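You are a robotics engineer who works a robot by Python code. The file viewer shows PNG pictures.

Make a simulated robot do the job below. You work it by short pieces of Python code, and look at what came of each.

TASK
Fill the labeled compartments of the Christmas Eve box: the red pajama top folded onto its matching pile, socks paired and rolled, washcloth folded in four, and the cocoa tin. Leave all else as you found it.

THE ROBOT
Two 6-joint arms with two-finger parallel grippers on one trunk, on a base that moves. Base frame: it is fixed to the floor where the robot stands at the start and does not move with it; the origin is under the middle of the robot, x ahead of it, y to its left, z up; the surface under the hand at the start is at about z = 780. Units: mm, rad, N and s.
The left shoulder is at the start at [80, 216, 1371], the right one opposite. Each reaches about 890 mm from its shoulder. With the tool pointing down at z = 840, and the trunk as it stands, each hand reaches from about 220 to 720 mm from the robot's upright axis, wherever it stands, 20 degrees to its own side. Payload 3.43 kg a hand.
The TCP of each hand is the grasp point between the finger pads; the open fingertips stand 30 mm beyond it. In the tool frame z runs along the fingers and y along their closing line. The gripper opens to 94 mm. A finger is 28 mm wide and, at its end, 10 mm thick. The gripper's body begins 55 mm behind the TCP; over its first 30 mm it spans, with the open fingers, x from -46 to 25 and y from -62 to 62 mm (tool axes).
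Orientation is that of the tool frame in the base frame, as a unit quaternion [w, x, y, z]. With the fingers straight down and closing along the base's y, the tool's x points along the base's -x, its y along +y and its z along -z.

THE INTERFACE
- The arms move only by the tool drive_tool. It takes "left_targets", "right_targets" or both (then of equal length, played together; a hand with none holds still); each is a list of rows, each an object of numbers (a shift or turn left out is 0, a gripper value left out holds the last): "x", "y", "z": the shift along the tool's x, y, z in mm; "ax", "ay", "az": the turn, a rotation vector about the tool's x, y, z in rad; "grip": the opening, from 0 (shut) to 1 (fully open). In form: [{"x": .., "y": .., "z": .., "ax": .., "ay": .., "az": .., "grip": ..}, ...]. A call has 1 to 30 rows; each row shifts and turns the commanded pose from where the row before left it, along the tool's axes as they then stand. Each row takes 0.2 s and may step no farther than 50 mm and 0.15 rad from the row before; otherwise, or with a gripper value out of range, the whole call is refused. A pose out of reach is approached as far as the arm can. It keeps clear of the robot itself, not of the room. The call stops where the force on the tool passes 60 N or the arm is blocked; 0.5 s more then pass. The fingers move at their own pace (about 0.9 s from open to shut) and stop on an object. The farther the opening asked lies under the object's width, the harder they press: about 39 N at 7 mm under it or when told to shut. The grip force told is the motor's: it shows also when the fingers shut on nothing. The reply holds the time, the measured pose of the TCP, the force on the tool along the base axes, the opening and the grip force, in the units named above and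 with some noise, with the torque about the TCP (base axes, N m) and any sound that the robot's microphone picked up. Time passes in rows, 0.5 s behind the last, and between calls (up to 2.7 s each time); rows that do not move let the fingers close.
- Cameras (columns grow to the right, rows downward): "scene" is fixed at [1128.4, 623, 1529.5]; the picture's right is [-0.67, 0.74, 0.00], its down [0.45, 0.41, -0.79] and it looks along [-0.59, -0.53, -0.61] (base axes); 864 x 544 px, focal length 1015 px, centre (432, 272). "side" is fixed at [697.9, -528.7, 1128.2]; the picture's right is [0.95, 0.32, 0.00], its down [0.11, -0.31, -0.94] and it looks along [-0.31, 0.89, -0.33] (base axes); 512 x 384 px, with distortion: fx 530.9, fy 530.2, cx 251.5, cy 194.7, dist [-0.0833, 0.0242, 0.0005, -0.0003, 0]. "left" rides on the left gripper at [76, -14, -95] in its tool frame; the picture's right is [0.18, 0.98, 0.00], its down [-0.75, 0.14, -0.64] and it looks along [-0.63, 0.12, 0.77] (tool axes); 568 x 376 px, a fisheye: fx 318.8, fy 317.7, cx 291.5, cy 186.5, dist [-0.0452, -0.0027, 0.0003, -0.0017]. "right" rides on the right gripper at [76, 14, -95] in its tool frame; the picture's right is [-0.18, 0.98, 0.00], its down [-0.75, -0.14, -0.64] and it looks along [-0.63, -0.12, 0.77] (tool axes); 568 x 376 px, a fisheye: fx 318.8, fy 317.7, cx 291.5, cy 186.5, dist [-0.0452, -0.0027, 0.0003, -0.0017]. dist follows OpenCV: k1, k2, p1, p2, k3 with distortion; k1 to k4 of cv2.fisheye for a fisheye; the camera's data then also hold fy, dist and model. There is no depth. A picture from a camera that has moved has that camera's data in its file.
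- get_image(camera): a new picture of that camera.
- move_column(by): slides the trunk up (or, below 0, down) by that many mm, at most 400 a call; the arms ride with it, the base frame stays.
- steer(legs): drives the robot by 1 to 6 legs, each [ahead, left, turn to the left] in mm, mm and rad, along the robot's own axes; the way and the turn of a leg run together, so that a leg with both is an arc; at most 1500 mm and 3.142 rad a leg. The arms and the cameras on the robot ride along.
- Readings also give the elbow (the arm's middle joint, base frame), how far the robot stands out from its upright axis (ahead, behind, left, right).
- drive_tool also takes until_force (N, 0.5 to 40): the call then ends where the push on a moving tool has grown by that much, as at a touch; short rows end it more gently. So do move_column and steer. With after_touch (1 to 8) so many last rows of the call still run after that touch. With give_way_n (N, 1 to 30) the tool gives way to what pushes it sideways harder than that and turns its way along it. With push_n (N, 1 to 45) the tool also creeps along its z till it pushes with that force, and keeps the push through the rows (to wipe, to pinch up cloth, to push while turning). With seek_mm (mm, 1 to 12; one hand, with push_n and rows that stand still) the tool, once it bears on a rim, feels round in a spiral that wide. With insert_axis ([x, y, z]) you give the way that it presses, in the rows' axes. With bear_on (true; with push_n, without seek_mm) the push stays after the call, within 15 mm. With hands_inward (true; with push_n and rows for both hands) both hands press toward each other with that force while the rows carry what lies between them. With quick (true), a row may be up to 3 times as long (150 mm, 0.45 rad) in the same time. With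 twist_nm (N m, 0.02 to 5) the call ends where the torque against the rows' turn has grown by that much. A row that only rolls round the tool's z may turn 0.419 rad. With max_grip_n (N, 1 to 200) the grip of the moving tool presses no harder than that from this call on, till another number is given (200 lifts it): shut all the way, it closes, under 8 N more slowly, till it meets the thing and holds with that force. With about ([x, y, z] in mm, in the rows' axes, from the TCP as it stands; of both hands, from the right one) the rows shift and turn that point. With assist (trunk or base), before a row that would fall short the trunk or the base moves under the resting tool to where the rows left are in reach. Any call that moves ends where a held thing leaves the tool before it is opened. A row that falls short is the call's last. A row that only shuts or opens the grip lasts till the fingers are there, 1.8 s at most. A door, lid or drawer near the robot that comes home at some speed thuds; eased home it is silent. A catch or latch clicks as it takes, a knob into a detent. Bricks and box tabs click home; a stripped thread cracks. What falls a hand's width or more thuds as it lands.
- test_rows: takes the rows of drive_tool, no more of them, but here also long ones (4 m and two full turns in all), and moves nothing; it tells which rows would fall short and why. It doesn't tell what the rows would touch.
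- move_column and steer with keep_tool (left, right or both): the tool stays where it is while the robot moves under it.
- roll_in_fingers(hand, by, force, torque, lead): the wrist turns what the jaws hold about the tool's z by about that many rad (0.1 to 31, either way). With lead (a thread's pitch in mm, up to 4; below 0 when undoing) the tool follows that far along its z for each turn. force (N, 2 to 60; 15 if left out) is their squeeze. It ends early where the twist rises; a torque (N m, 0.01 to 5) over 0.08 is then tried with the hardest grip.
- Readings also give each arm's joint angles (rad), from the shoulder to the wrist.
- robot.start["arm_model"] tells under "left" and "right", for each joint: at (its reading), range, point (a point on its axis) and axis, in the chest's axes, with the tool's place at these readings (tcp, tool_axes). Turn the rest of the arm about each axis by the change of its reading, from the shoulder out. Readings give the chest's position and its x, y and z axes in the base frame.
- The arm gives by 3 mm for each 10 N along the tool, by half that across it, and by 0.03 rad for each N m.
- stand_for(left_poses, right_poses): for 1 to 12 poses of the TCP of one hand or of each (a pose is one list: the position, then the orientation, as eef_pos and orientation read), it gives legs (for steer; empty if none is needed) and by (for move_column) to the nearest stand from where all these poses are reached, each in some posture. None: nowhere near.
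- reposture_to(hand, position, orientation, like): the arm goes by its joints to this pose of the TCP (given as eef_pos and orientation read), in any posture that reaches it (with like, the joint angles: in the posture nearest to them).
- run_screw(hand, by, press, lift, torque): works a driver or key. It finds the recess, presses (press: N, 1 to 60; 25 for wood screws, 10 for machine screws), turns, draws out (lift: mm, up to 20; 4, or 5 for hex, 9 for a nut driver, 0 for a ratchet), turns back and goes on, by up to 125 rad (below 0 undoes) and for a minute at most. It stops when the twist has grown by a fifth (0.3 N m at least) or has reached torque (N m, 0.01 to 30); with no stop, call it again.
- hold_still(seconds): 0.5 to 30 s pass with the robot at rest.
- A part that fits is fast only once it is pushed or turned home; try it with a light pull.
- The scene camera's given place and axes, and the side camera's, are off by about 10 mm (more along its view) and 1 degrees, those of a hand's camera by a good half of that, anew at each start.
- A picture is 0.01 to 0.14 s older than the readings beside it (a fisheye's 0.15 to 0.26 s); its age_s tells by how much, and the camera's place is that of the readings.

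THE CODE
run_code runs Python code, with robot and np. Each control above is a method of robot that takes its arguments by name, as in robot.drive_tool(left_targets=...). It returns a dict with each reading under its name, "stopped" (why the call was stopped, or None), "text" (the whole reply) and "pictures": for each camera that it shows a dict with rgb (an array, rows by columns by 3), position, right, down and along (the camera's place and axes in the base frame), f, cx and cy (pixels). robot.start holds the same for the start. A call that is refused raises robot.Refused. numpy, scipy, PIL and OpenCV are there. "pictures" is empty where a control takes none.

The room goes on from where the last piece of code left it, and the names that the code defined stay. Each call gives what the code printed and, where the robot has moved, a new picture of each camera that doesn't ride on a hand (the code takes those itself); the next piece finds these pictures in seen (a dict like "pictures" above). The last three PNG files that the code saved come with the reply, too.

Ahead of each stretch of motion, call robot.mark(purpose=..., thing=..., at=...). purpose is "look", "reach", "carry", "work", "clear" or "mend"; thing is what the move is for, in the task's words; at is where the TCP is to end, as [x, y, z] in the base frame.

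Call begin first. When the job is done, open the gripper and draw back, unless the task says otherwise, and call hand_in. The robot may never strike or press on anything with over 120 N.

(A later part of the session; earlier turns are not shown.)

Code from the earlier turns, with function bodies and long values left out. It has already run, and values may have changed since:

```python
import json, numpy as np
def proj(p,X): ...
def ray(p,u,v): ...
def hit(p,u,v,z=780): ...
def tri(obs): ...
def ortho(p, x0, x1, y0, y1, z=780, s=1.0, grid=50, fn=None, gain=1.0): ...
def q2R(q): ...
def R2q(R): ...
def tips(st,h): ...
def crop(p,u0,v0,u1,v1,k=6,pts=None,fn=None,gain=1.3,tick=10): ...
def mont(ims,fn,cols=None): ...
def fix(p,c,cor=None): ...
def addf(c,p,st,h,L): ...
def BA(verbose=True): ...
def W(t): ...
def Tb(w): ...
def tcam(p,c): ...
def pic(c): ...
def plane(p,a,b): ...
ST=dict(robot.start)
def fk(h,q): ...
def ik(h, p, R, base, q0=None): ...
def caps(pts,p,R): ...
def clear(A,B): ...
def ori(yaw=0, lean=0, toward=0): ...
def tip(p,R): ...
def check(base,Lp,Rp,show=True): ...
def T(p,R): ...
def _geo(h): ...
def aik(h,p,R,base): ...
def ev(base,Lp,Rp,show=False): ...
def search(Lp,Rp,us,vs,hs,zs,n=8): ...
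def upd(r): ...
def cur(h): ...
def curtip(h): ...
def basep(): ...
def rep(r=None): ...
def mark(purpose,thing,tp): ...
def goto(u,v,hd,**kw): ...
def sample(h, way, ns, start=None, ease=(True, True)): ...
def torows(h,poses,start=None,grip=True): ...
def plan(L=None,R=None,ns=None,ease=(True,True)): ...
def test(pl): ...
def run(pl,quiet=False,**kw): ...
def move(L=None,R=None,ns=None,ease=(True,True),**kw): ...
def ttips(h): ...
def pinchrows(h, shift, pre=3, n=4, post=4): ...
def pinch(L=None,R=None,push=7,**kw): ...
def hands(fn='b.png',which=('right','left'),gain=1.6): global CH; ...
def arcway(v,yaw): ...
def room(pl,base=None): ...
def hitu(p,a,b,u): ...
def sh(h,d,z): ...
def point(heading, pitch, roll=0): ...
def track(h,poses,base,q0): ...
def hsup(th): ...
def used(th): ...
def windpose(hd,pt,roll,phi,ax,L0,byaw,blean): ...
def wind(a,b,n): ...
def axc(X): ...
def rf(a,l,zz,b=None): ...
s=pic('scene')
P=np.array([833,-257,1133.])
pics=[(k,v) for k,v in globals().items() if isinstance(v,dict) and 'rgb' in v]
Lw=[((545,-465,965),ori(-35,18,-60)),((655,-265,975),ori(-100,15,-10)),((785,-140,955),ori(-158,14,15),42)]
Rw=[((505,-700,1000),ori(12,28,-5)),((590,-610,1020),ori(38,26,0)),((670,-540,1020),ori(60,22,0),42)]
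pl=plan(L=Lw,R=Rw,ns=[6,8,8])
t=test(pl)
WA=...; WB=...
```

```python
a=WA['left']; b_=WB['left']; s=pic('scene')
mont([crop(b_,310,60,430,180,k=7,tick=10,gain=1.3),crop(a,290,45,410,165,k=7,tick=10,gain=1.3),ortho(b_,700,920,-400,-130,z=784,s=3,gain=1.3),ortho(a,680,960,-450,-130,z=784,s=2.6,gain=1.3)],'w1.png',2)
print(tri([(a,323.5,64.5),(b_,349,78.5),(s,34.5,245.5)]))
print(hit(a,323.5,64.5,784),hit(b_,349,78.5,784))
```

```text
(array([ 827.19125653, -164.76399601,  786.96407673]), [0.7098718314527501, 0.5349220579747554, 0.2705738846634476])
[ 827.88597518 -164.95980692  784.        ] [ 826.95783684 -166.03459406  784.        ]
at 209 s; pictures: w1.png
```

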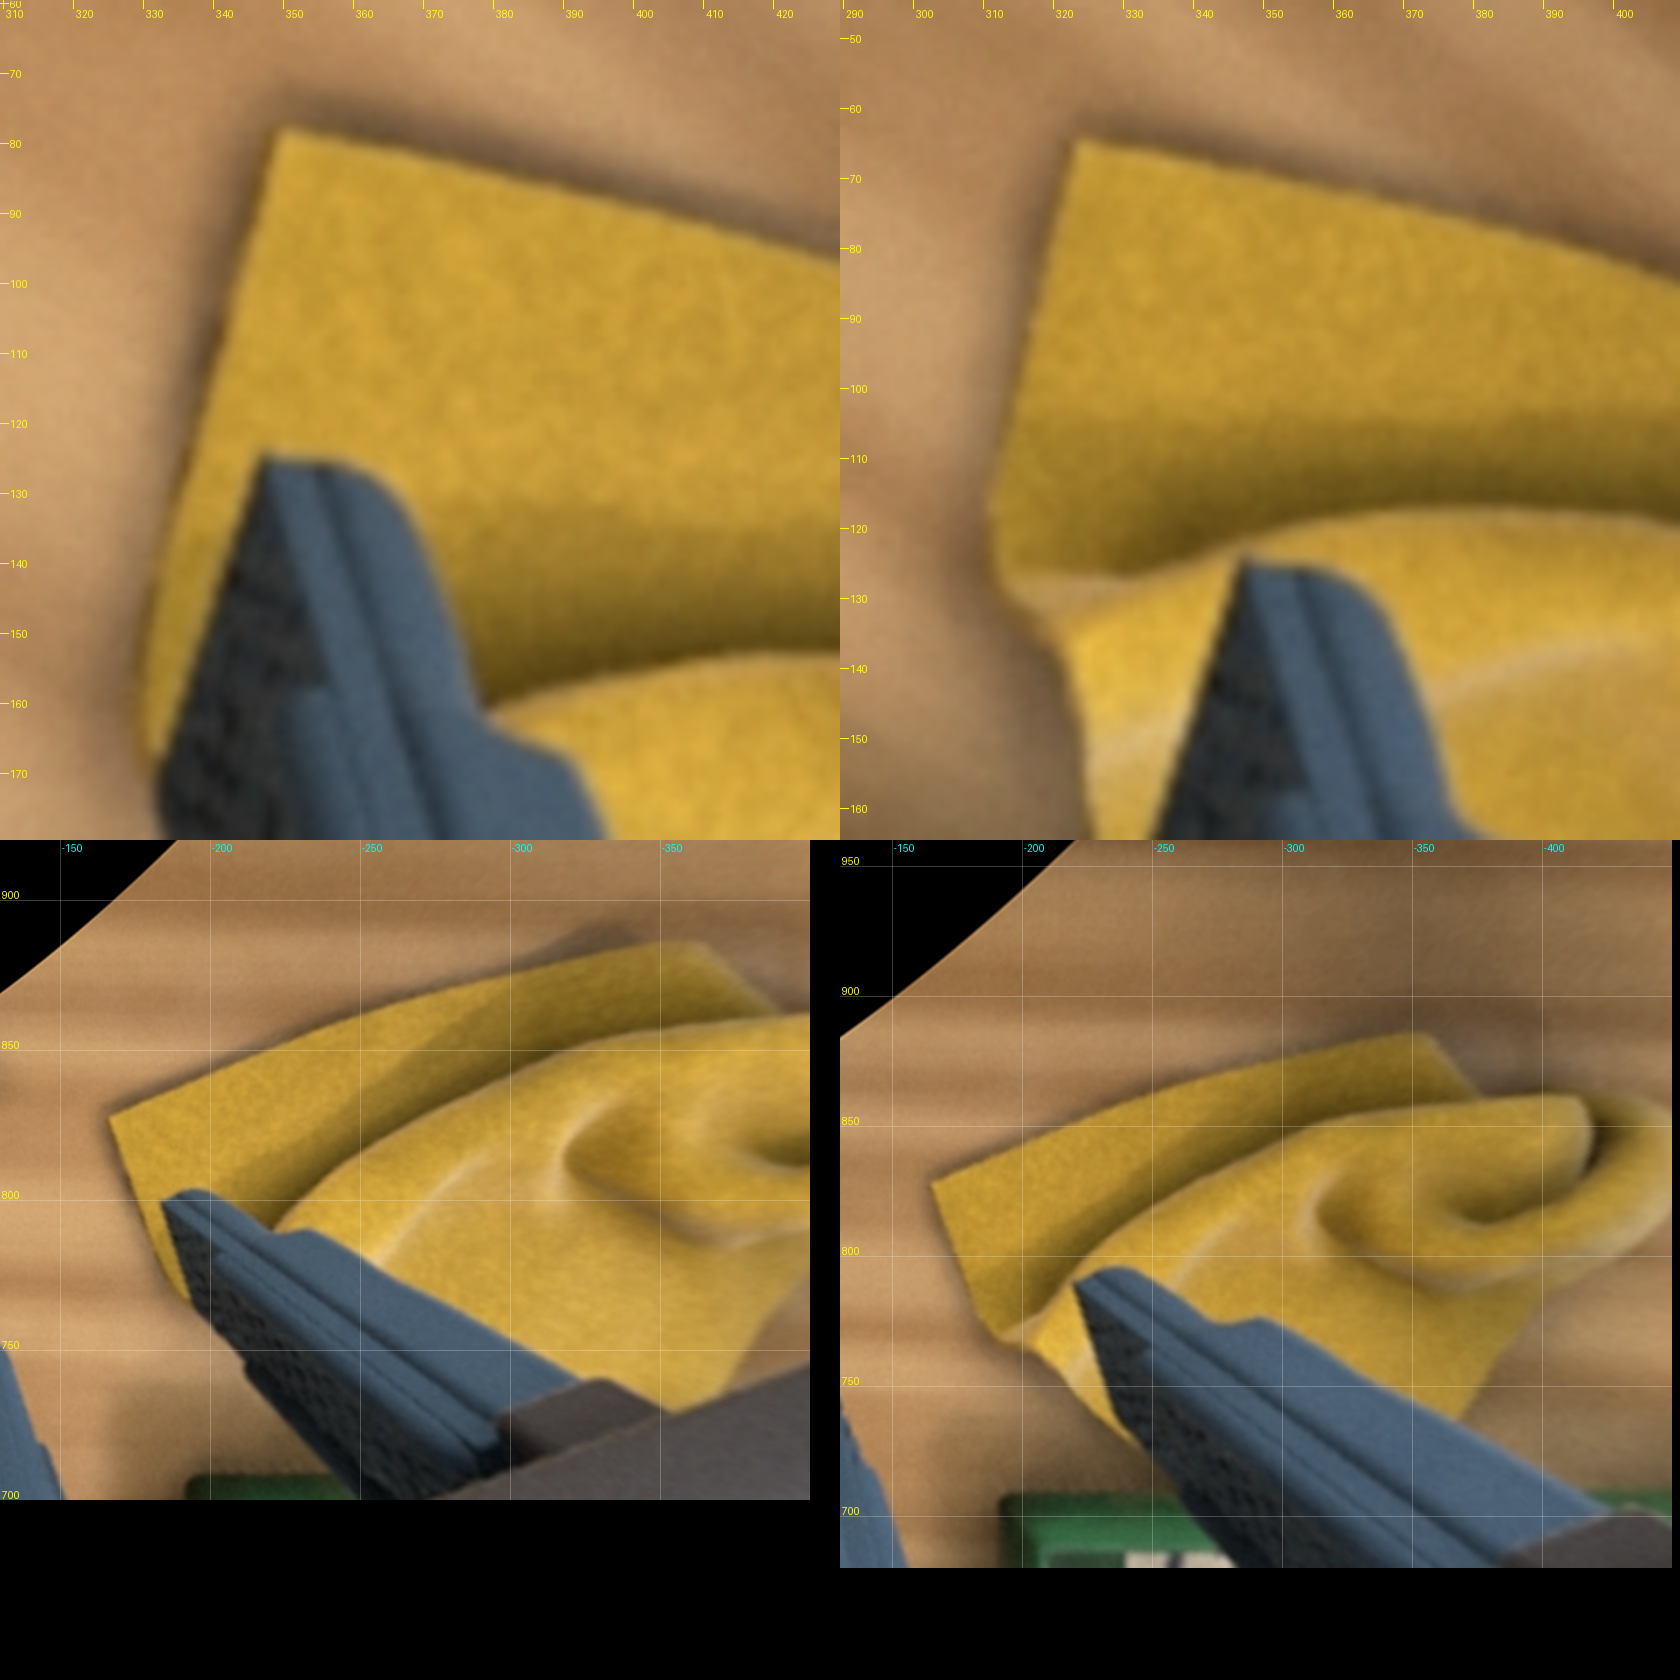

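```python
A=np.array([827.2,-165.0]); e=np.array([np.cos(np.radians(201)),np.sin(np.radians(201))]); n_=np.array([np.cos(np.radians(291)),np.sin(np.radians(291))])
P=A+17*e+15*n_
RA_=ori(-159,8,-24)
mark('reach','washcloth',(*P,815))
pl=plan(L=[((P[0]-3,P[1]+4,812),RA_),((*P,785.5),RA_)],ns=[4,4]); t=test(pl); room(pl)
if 'every row' in t:
    r=run(pl); hands(which=('left',))
```

```text
rows 8 model [1.5000e-01 2.7988e+02]
every row is in reach
room {'l:sidecam': 16, 'l:sill': 36}
["left joints allow a turn about the tool's z of: [0.175, -5.585]"]
left tip [ 816.6 -184.5  784.3] z [ 0.12 -0.06 -0.99] y [ 0.35 -0.93  0.1 ] open 42.5 gf 0.1 F [-0.6  0.1  0.2]
right tip [ 669.9 -539.8  920. ] z [ 0.37  0.   -0.93] y [-0.8   0.5  -0.32] open 40.8 gf 0.1 F [ 0.2 -0.7  2.9]
base [ 103.2 -319.6   -7.5 1300.9] t 210.5
at 210 s; pictures: scene, side, b.png
```

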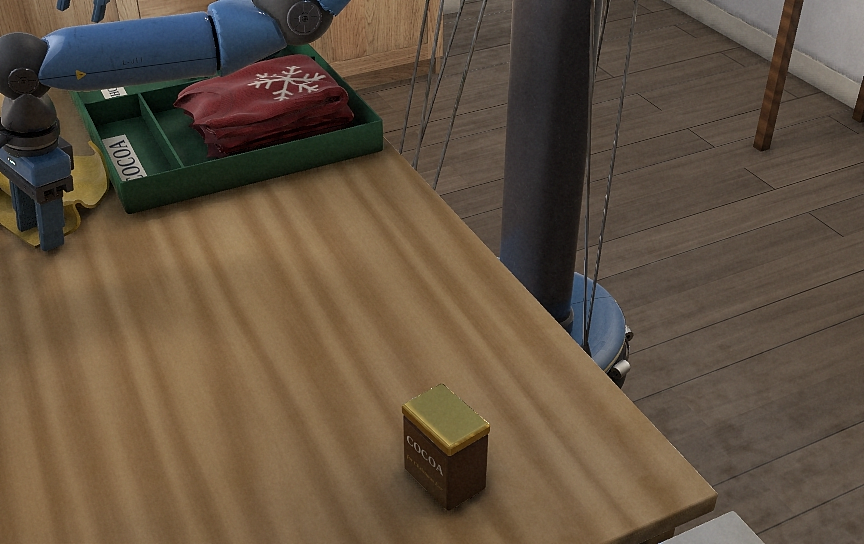

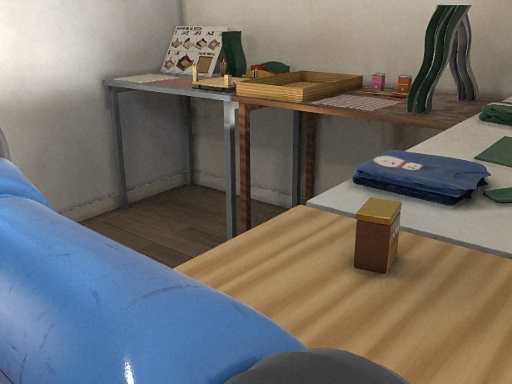

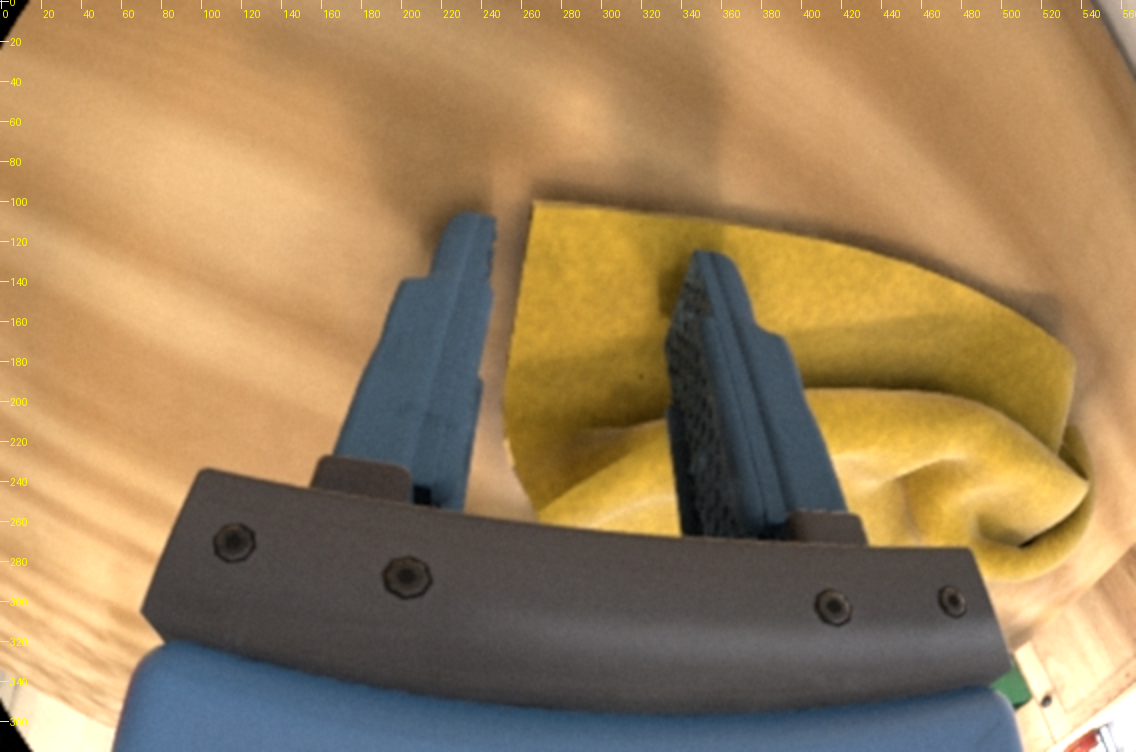

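```python
mark('work','washcloth',(*(P+15*n_),813))
r=pinch(L=(*(15*n_),0),push=7); hands(which=('left',))
```

```text
["left joints allow a turn about the tool's z of: [0.349, -5.585]"]
left tip [ 822.5 -198.9  785.5] z [ 0.13 -0.06 -0.99] y [ 0.35 -0.93  0.1 ] open 4.8 gf 38.9 F [-1.1  0.3  6.9]
right tip [ 669.1 -539.9  920.4] z [ 0.37  0.   -0.93] y [-0.8   0.5  -0.32] open 40.8 gf 0.1 F [-0.8 -0.2  2. ]
base [ 103.2 -319.6   -7.5 1300.9] t 212.9
at 213 s; pictures: scene, side, b.png
```

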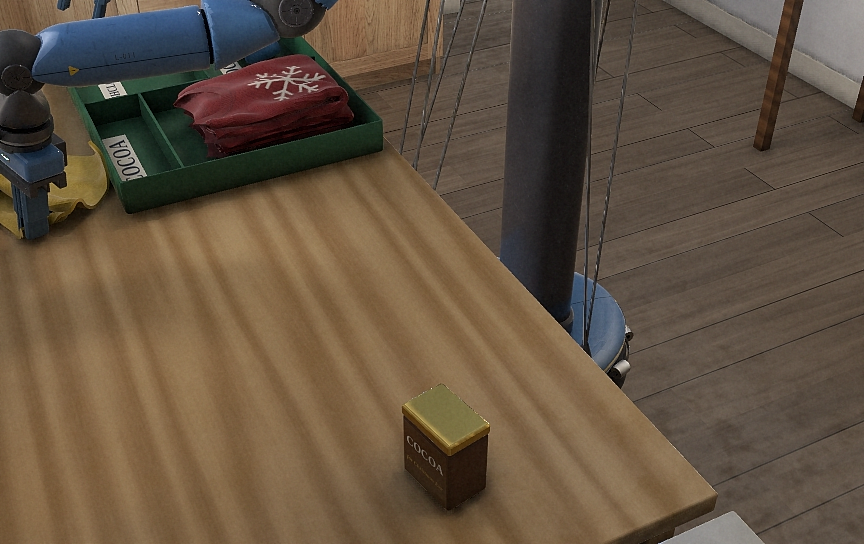

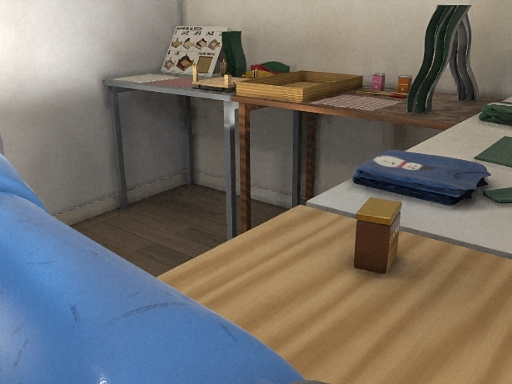

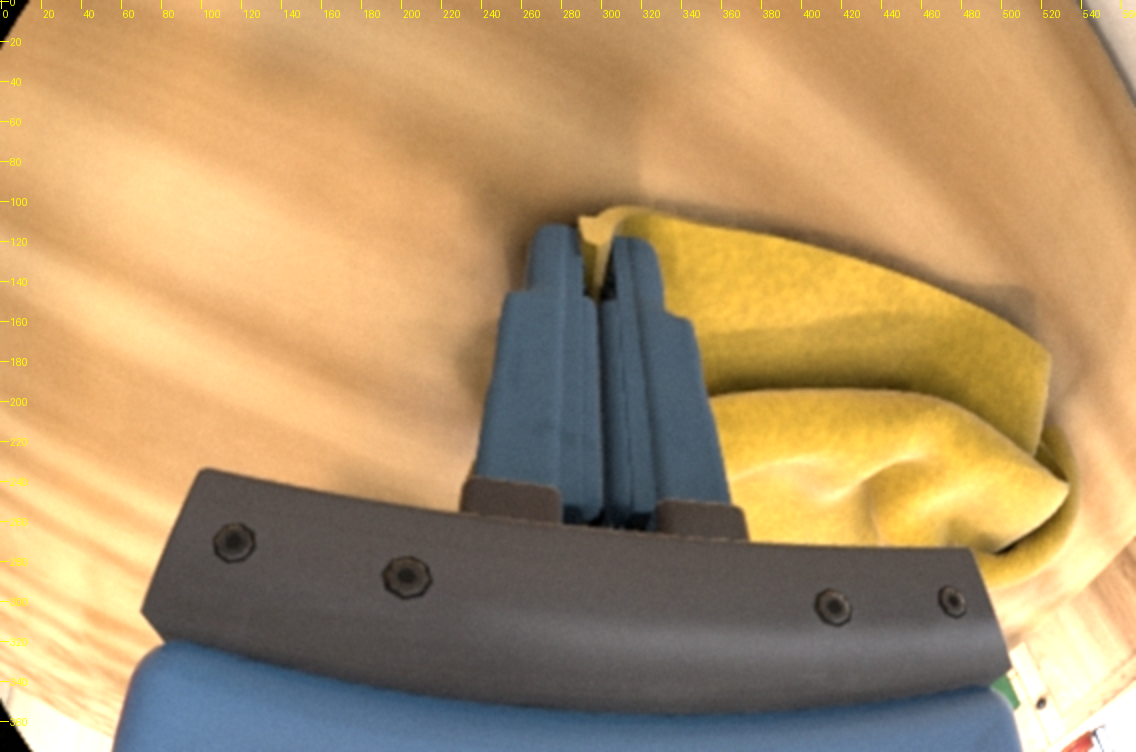

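```python
mark('carry','washcloth',(770,290,860))
pl=plan(L=[((818,-193,808),ori(-148,9,-20)),((805,-172,828),ori(-115,12,-20))],ns=[3,5]); t=test(pl); room(pl)
if 'every row' in t:
    r=run(pl)
    if not r['stopped'] and ST['left_opening']>2:
        r=goto(100,55,0); hands()
```

```text
rows 8 model [1.5000e-01 2.7134e+02]
every row is in reach
room {'l:sidecam': 15, 'l:sill': 34}
["left joints allow a turn about the tool's z of: [1.047, -4.887]"]
left tip [ 804.1 -172.4  824.8] z [ 0.19 -0.07 -0.98] y [ 0.89 -0.42  0.2 ] open 4.2 gf 39.4 F [0.3 0.3 0.3]
right tip [ 669.8 -539.9  920. ] z [ 0.37  0.   -0.93] y [-0.8   0.5  -0.32] open 40.8 gf 0.1 F [-0.7  0.1  1. ]
base [ 103.2 -319.6   -7.5 1300.9] t 214.9
left tip [773.3 300.9 824.6] z [ 0.2  -0.04 -0.98] y [ 0.94 -0.29  0.2 ] open 4.2 gf 38.9 F [-0.8 -0.1 -0.3]
right tip [691.4 -81.6 919.4] z [ 0.37  0.05 -0.93] y [-0.87  0.38 -0.32] open 40.8 gf 0.0 F [-2.1  0.5  1.3]
base [9.9200e+01 5.9800e+01 4.0000e-01 1.3009e+03] t 217.7
at 218 s; pictures: scene, side, b.png
```

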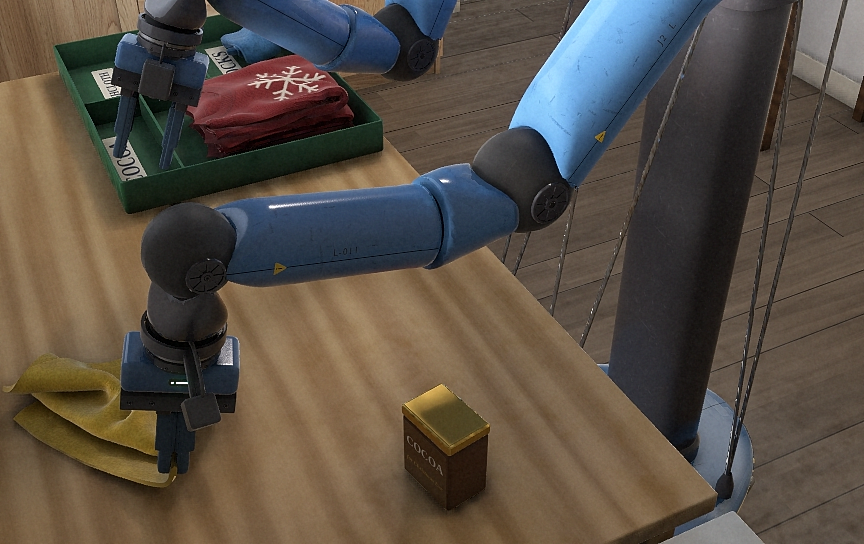

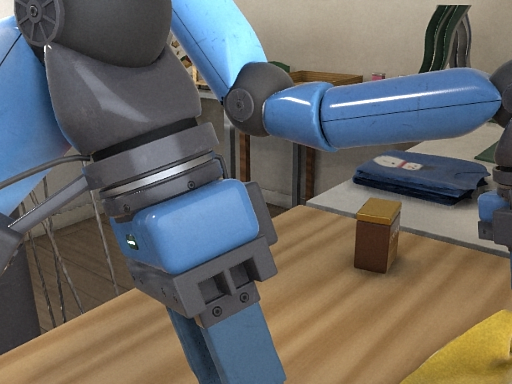

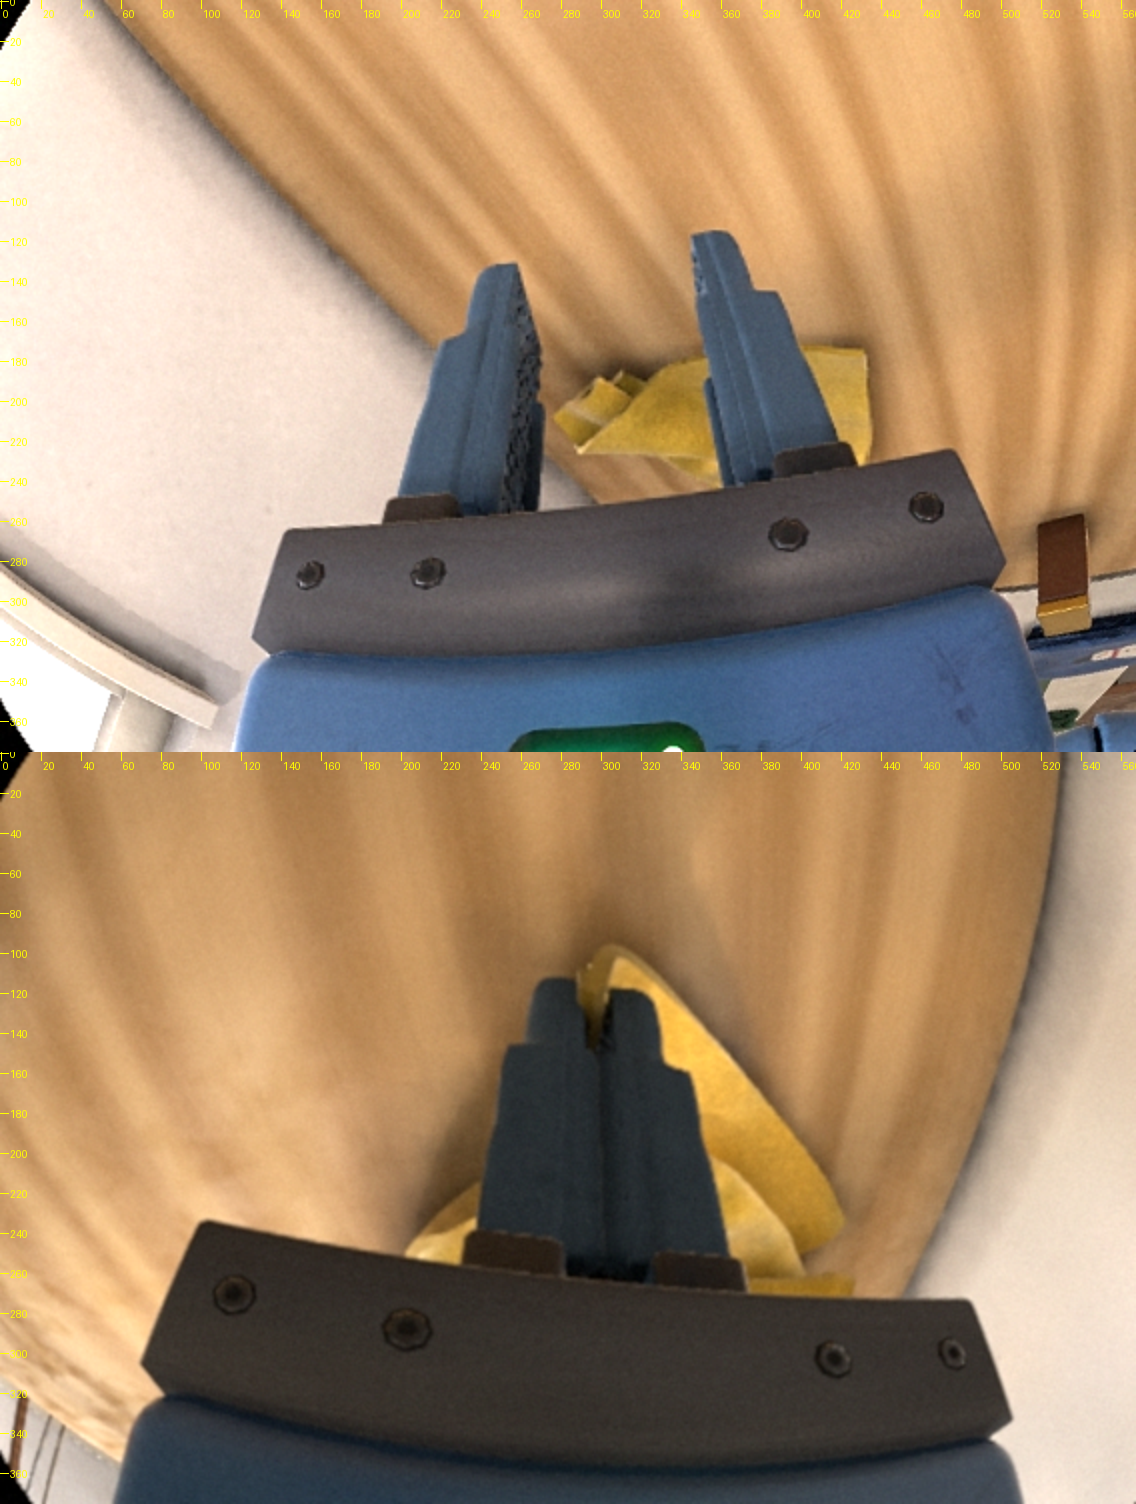

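```python
s=pic('scene'); d=pic('side'); hr=CH['right']
mont([crop(hr,260,150,450,260,k=5,tick=10,gain=1.4),crop(d,380,280,512,384,k=6,tick=10,gain=1.3),ortho(hr,660,920,-20,300,z=785,s=2.6,gain=1.4),ortho(s,660,920,-60,340,z=785,s=2.3,gain=1.6)],'w2.png',2)
print(hit(hr,431,175,785))
```

```text
[678.31008517 105.49686312 785.        ]
at 218 s; pictures: w2.png
```

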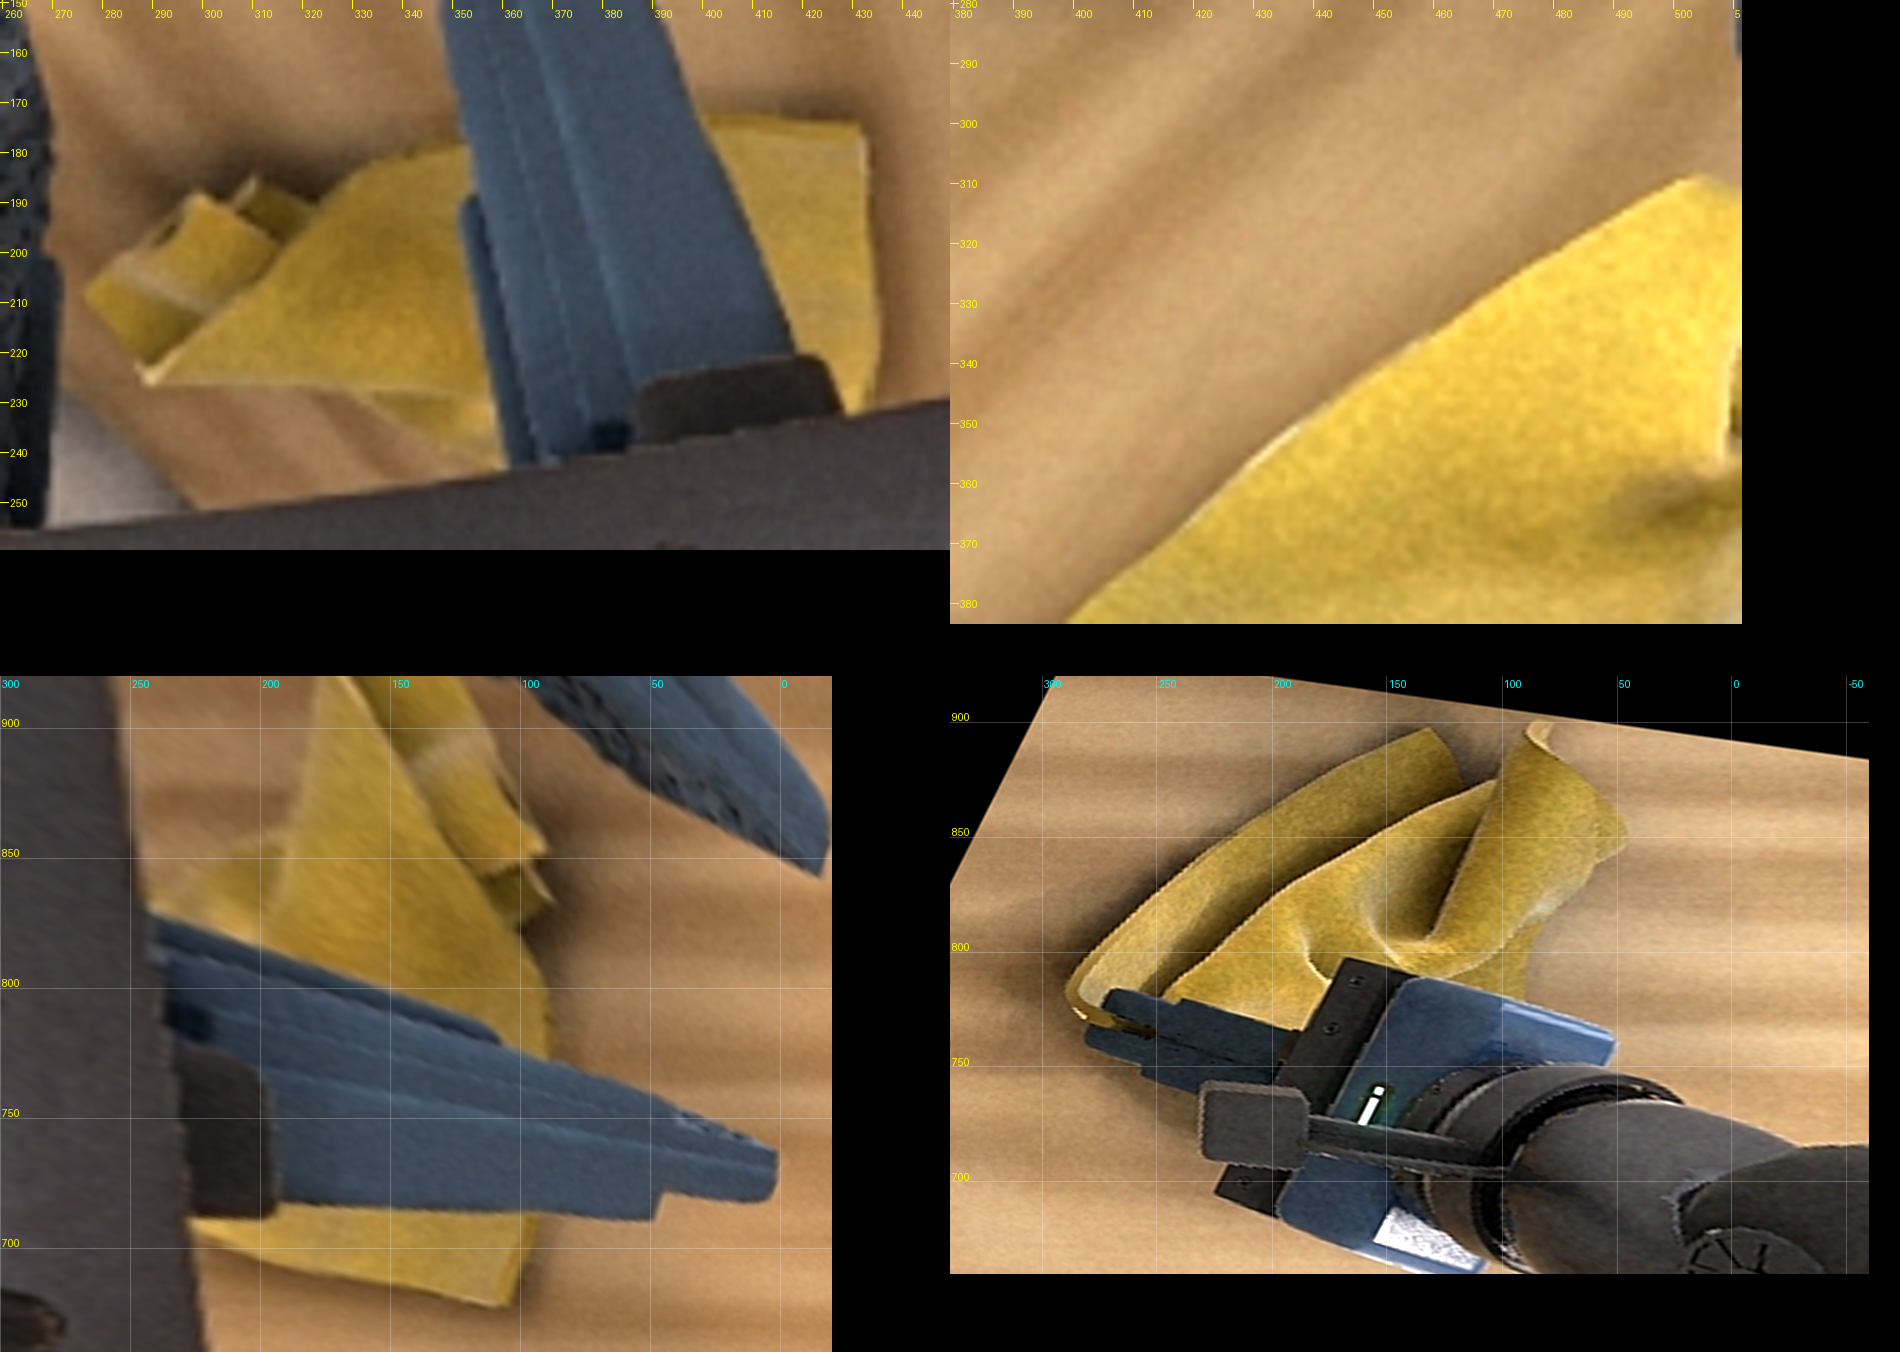

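```python
def dirv(a): return np.array([np.cos(np.radians(a)),np.sin(np.radians(a))])
B=np.array([678.3,104.]); eB=dirv(78); nB=dirv(-12)
PB=B+17*eB+15*nB; RB_=ori(78,7,-12)
mark('reach','washcloth',(*PB,815))
pl=plan(R=[((692,40,885),ori(74,14,-5)),((PB[0]-2,PB[1]-8,822),RB_,42)],ns=[5,5]); t=test(pl); room(pl)
if 'every row' in t:
    r=run(pl); h0=hr; hands(which=('right',)); hr=CH['right']
    ortho(hr,650,780,70,220,z=785,s=6,gain=1.4,grid=10,fn='w3.png')
```

```text
rows 10 model [ 0.14 91.21]
every row is in reach
room {}
["right joints allow a turn about the tool's z of: [3.84, -2.094]"]
left tip [772.8 302.4 824.5] z [ 0.2  -0.04 -0.98] y [ 0.93 -0.29  0.2 ] open 4.2 gf 38.9 F [ 0.7 -1.2 -0.3]
right tip [693.2 111.7 822.9] z [ 0.12 -0.02 -0.99] y [-0.97  0.21 -0.13] open 40.8 gf 0.0 F [ 0.5 -0.2  2.9]
base [9.9100e+01 6.0100e+01 4.0000e-01 1.3009e+03] t 220.6
at 221 s; pictures: scene, side, b.png, w3.png
```

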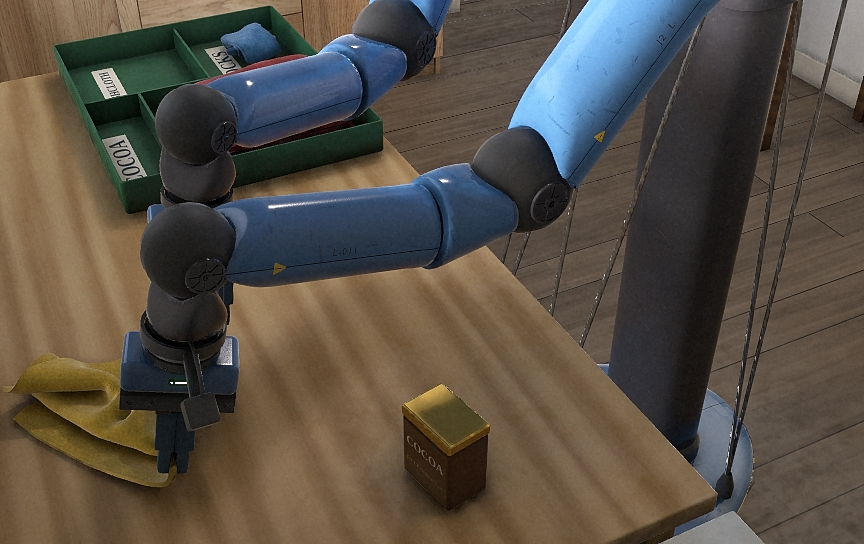

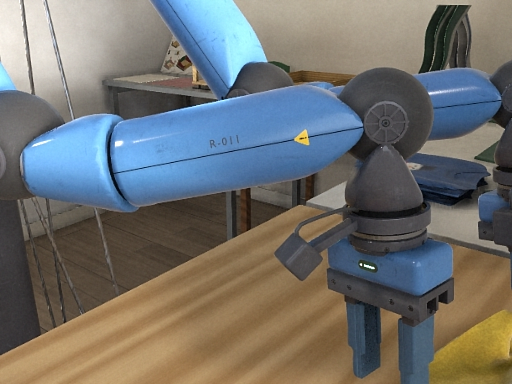

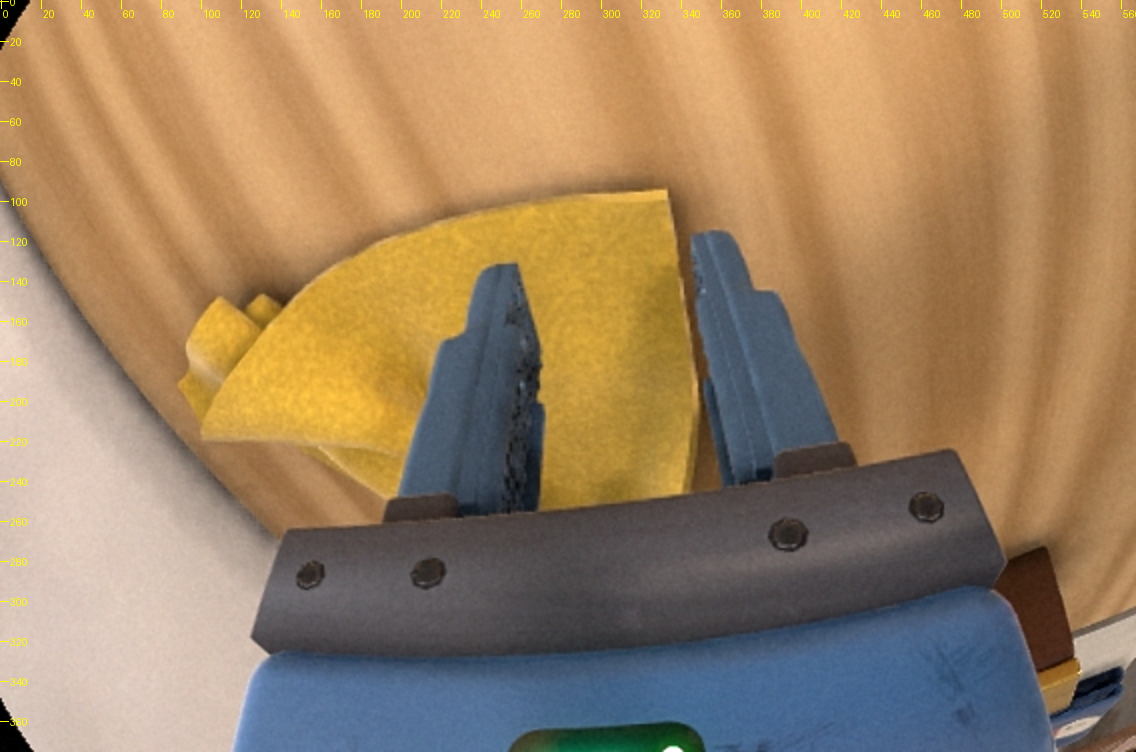

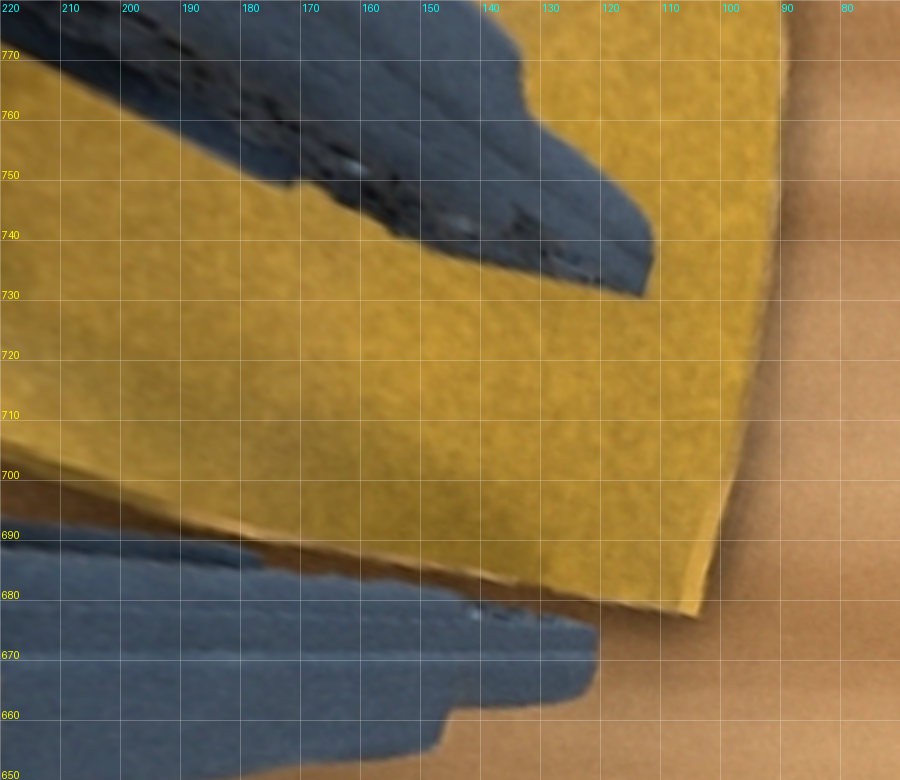

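```python
B=np.array([677.7,105.]); eB=dirv(80); nB=dirv(-10)
PB=B+18*eB+14.5*nB; RB_=ori(80,6,-10)
r=move(R=[((*PB,785),RB_)],ns=[4])
if not r['stopped']:
    mark('work','washcloth',(*(PB+15*nB),813))
    r=pinch(R=(*(15*nB),0),push=7); hands(which=('right',))
```

```text
["right joints allow a turn about the tool's z of: [3.84, -2.094]"]
left tip [772.9 302.4 824.5] z [ 0.2  -0.04 -0.98] y [ 0.93 -0.29  0.2 ] open 4.2 gf 39.1 F [ 0.7 -1.2 -0.3]
right tip [695.2 119.8 784.3] z [ 0.1  -0.02 -0.99] y [-0.98  0.17 -0.1 ] open 40.8 gf 0.2 F [-0.9 -0.4  2.6]
base [9.9100e+01 6.0100e+01 4.0000e-01 1.3009e+03] t 221.8
["right joints allow a turn about the tool's z of: [3.84, -2.094]"]
left tip [772.5 302.6 824.9] z [ 0.2  -0.04 -0.98] y [ 0.93 -0.29  0.2 ] open 4.2 gf 39.5 F [ 0.8 -0.2 -0.1]
right tip [710.5 117.5 784.7] z [ 0.1  -0.01 -0.99] y [-0.98  0.17 -0.1 ] open 5.1 gf 25.0 F [-3.4  2.5  7. ]
base [9.9100e+01 6.0100e+01 4.0000e-01 1.3009e+03] t 224.3
at 224 s; pictures: scene, side, b.png
```

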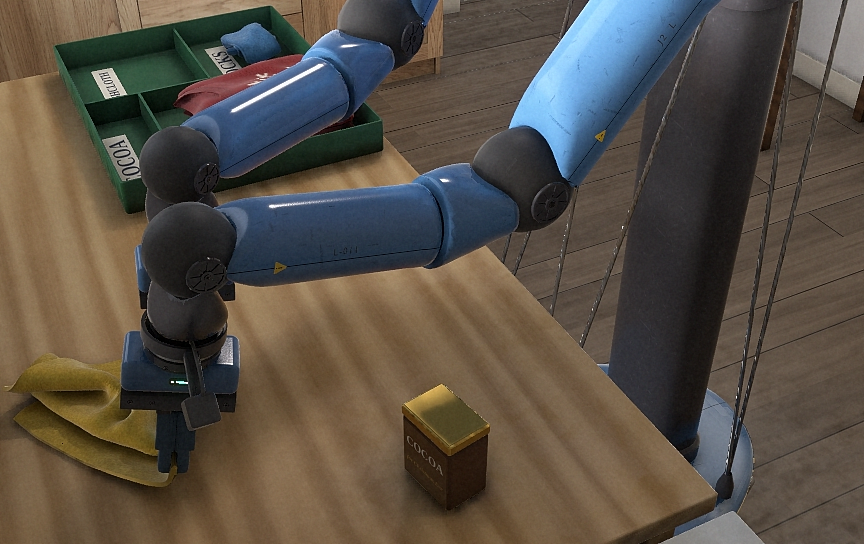

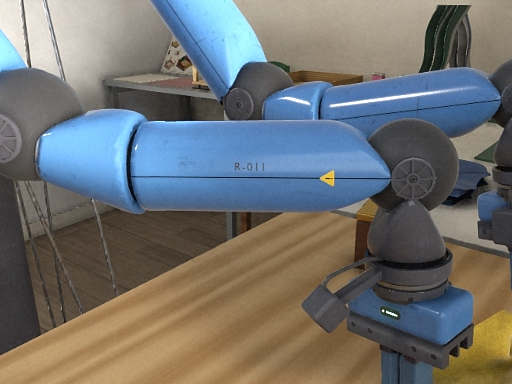

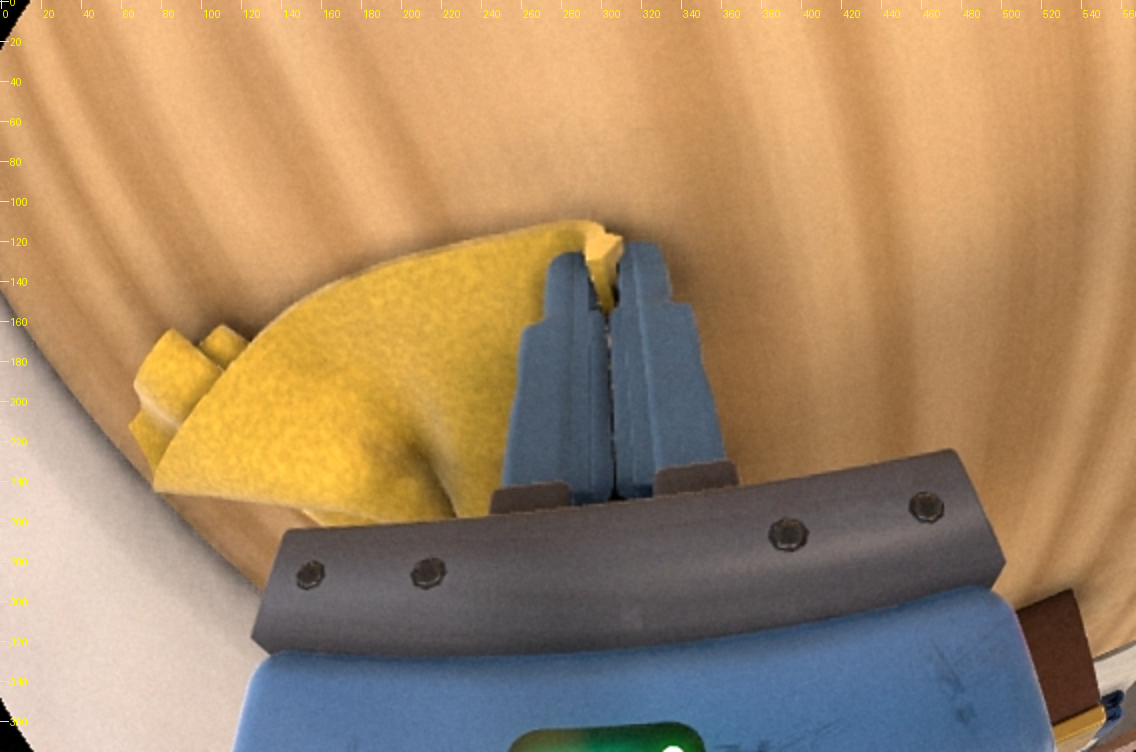

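```python
vc=85; hs=102
def LR(u,zz,lean,hs_=None,vc_=None):
    h_=hs if hs_ is None else hs_; v_=vc if vc_ is None else vc_
    return ((u,v_+h_,zz),ori(-90,lean,0)),((u,v_-h_,zz),ori(90,lean,0))
seq=[LR(640,1020,25),LR(510,1035,38),LR(580,950,25),LR(690,860,8),LR(610,880,12),LR(530,800,15)]
for cz in (1420,1460,1500):
    print(cz); ev(basep()[:3]+(cz,),[T(*a[0]) for a in seq],[T(*a[1]) for a in seq],True)
```

```text
1420
L m 0.21 D 418.48 yaw -0.25 q2 0.17 q4 2.05 q6 1.80 q7 1.37 e[ 274.  253. 1070.] | R m 0.21 D 428.86 yaw 0.36 q2 0.20 q4 2.01 q6 1.80 q7 -1.27 e[ 282. -116. 1073.] | clear 104
L m 0.07 D 288.72 yaw -0.45 q2 -0.30 q4 2.50 q6 1.59 q7 1.22 e[ 114.  306. 1063.] | R m 0.12 D 305.38 yaw 0.63 q2 -0.23 q4 2.44 q6 1.65 q7 -1.07 e[ 144. -182. 1059.] | clear 104
L m 0.40 D 407.70 yaw -0.29 q2 -0.06 q4 2.09 q6 1.61 q7 1.31 e[ 192.  272. 1056.] | R m 0.38 D 418.80 yaw 0.42 q2 -0.02 q4 2.05 q6 1.62 q7 -1.19 e[ 207. -143. 1057.] | clear 104
L m 0.47 D 587.95 yaw -0.19 q2 0.38 q4 1.29 q6 1.54 q7 1.39 e[ 343.  245. 1097.] | R m 0.48 D 594.77 yaw 0.27 q2 0.40 q4 1.25 q6 1.52 q7 -1.29 e[ 350. -106. 1102.] | clear 104
L m 0.38 D 501.67 yaw -0.24 q2 0.11 q4 1.72 q6 1.63 q7 1.35 e[ 253.  259. 1064.] | R m 0.38 D 510.23 yaw 0.34 q2 0.14 q4 1.68 q6 1.62 q7 -1.23 e[ 263. -125. 1067.] | clear 104
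L m 0.66 D 497.82 yaw -0.30 q2 -0.14 q4 1.73 q6 1.35 q7 1.27 e[ 165.  280. 1056.] | R m 0.65 D 507.01 yaw 0.44 q2 -0.10 q4 1.69 q6 1.36 q7 -1.11 e[ 182. -154. 1056.] | clear 104
1460
L m 0.33 D 437.84 yaw -0.25 q2 0.12 q4 1.98 q6 1.67 q7 1.36 e[ 256.  257. 1105.] | R m 0.33 D 447.77 yaw 0.36 q2 0.15 q4 1.94 q6 1.68 q7 -1.25 e[ 266. -122. 1108.] | clear 104
L m 0.16 D 317.74 yaw -0.45 q2 -0.35 q4 2.40 q6 1.44 q7 1.18 e[  95.  315. 1108.] | R m 0.22 D 332.95 yaw 0.63 q2 -0.29 q4 2.35 q6 1.51 q7 -1.02 e[ 127. -195. 1102.] | clear 104
L m 0.53 D 434.05 yaw -0.29 q2 -0.09 q4 1.99 q6 1.48 q7 1.30 e[ 181.  275. 1096.] | R m 0.51 D 444.49 yaw 0.42 q2 -0.05 q4 1.95 q6 1.50 q7 -1.16 e[ 197. -148. 1096.] | clear 104
L m 0.60 D 611.14 yaw -0.19 q2 0.39 q4 1.15 q6 1.40 q7 1.38 e[ 346.  245. 1139.] | R m 0.62 D 617.69 yaw 0.27 q2 0.42 q4 1.11 q6 1.39 q7 -1.28 e[ 354. -105. 1144.] | clear 104
L m 0.50 D 527.35 yaw -0.24 q2 0.10 q4 1.60 q6 1.50 q7 1.34 e[ 250.  259. 1104.] | R m 0.51 D 535.50 yaw 0.34 q2 0.13 q4 1.56 q6 1.50 q7 -1.23 e[ 261. -126. 1106.] | clear 104
L m 0.79 D 529.98 yaw -0.30 q2 -0.12 q4 1.59 q6 1.22 q7 1.26 e[ 171.  278. 1096.] | R m 0.77 D 538.63 yaw 0.44 q2 -0.08 q4 1.55 q6 1.23 q7 -1.10 e[ 187. -152. 1096.] | clear 104
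1500
L m 0.46 D 459.87 yaw -0.25 q2 0.09 q4 1.89 q6 1.55 q7 1.35 e[ 243.  260. 1142.] | R m 0.45 D 469.33 yaw 0.36 q2 0.12 q4 1.85 q6 1.56 q7 -1.23 e[ 254. -127. 1145.] | clear 104
L m 0.27 D 348.95 yaw -0.45 q2 -0.39 q4 2.30 q6 1.30 q7 1.14 e[  83.  321. 1151.] | R m 0.32 D 362.85 yaw 0.63 q2 -0.32 q4 2.25 q6 1.38 q7 -0.96 e[ 116. -203. 1145.] | clear 104
L m 0.65 D 462.36 yaw -0.29 q2 -0.11 q4 1.88 q6 1.35 q7 1.28 e[ 175.  277. 1136.] | R m 0.63 D 472.17 yaw 0.42 q2 -0.07 q4 1.84 q6 1.37 q7 -1.14 e[ 191. -150. 1136.] | clear 104
L m 0.48 D 635.99 yaw -0.19 q2 0.42 q4 0.97 q6 1.26 q7 1.38 e[ 356.  243. 1185.] | R m 0.42 D 642.30 yaw 0.27 q2 0.45 q4 0.92 q6 1.24 q7 -1.28 e[ 365. -102. 1191.] | clear 104
L m 0.63 D 554.73 yaw -0.24 q2 0.11 q4 1.47 q6 1.38 q7 1.34 e[ 252.  259. 1144.] | R m 0.63 D 562.49 yaw 0.34 q2 0.14 q4 1.43 q6 1.37 q7 -1.22 e[ 263. -125. 1147.] | clear 104
L m 0.92 D 563.15 yaw -0.30 q2 -0.09 q4 1.43 q6 1.09 q7 1.24 e[ 182.  275. 1136.] | R m 0.90 D 571.29 yaw 0.44 q2 -0.05 q4 1.39 q6 1.10 q7 -1.08 e[ 198. -147. 1136.] | clear 104
at 224 s; pictures: none, as the robot has not moved
```

```python
mark('carry','washcloth',(490,85,1060))
r=upd(robot.move_column(by=160)); rep(r)
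if not r['stopped'] and min(ST['left_opening'],ST['right_opening'])>2:
    a=[(((680,258,1022),ori(-96,20,0)),((650,60,1012),ori(85,20,0))),LR(510,1035,35)]
    pl=plan(L=[x[0] for x in a],R=[x[1] for x in a],ns=[5,9]); t=test(pl); room(pl)
    if 'every row' in t:
        r=run(pl); hands()
```

```text
left tip [772.5 302.2 983.2] z [ 0.2  -0.04 -0.98] y [ 0.93 -0.29  0.2 ] open 4.2 gf 38.6 F [0.3 0.2 0.2]
right tip [710.  117.1 940.4] z [ 0.1  -0.02 -0.99] y [-0.98  0.17 -0.1 ] open 4.1 gf 38.7 F [-0.6  0.3  1.8]
base [9.9100e+01 6.0100e+01 4.0000e-01 1.4606e+03] t 226.9
rows 14 model [ 0.17 90.5 ]
every row is in reach
room {}
["left joints allow a turn about the tool's z of: [1.745, -4.189]", "right joints allow a turn about the tool's z of: [4.014, -1.92]"]
left tip [ 510.4  187.3 1036.5] z [ 0.57  0.   -0.82] y [ 0.82 -0.    0.57] open 4.2 gf 39.5 F [-0.5  0.8 -0.7]
right tip [ 510.6  -17.4 1035.1] z [ 0.57  0.   -0.82] y [-0.82  0.   -0.57] open 4.0 gf 39.1 F [-0.4  1.3  2.3]
base [9.9100e+01 6.0100e+01 4.0000e-01 1.4607e+03] t 230.6
at 231 s; pictures: scene, side, b.png
```

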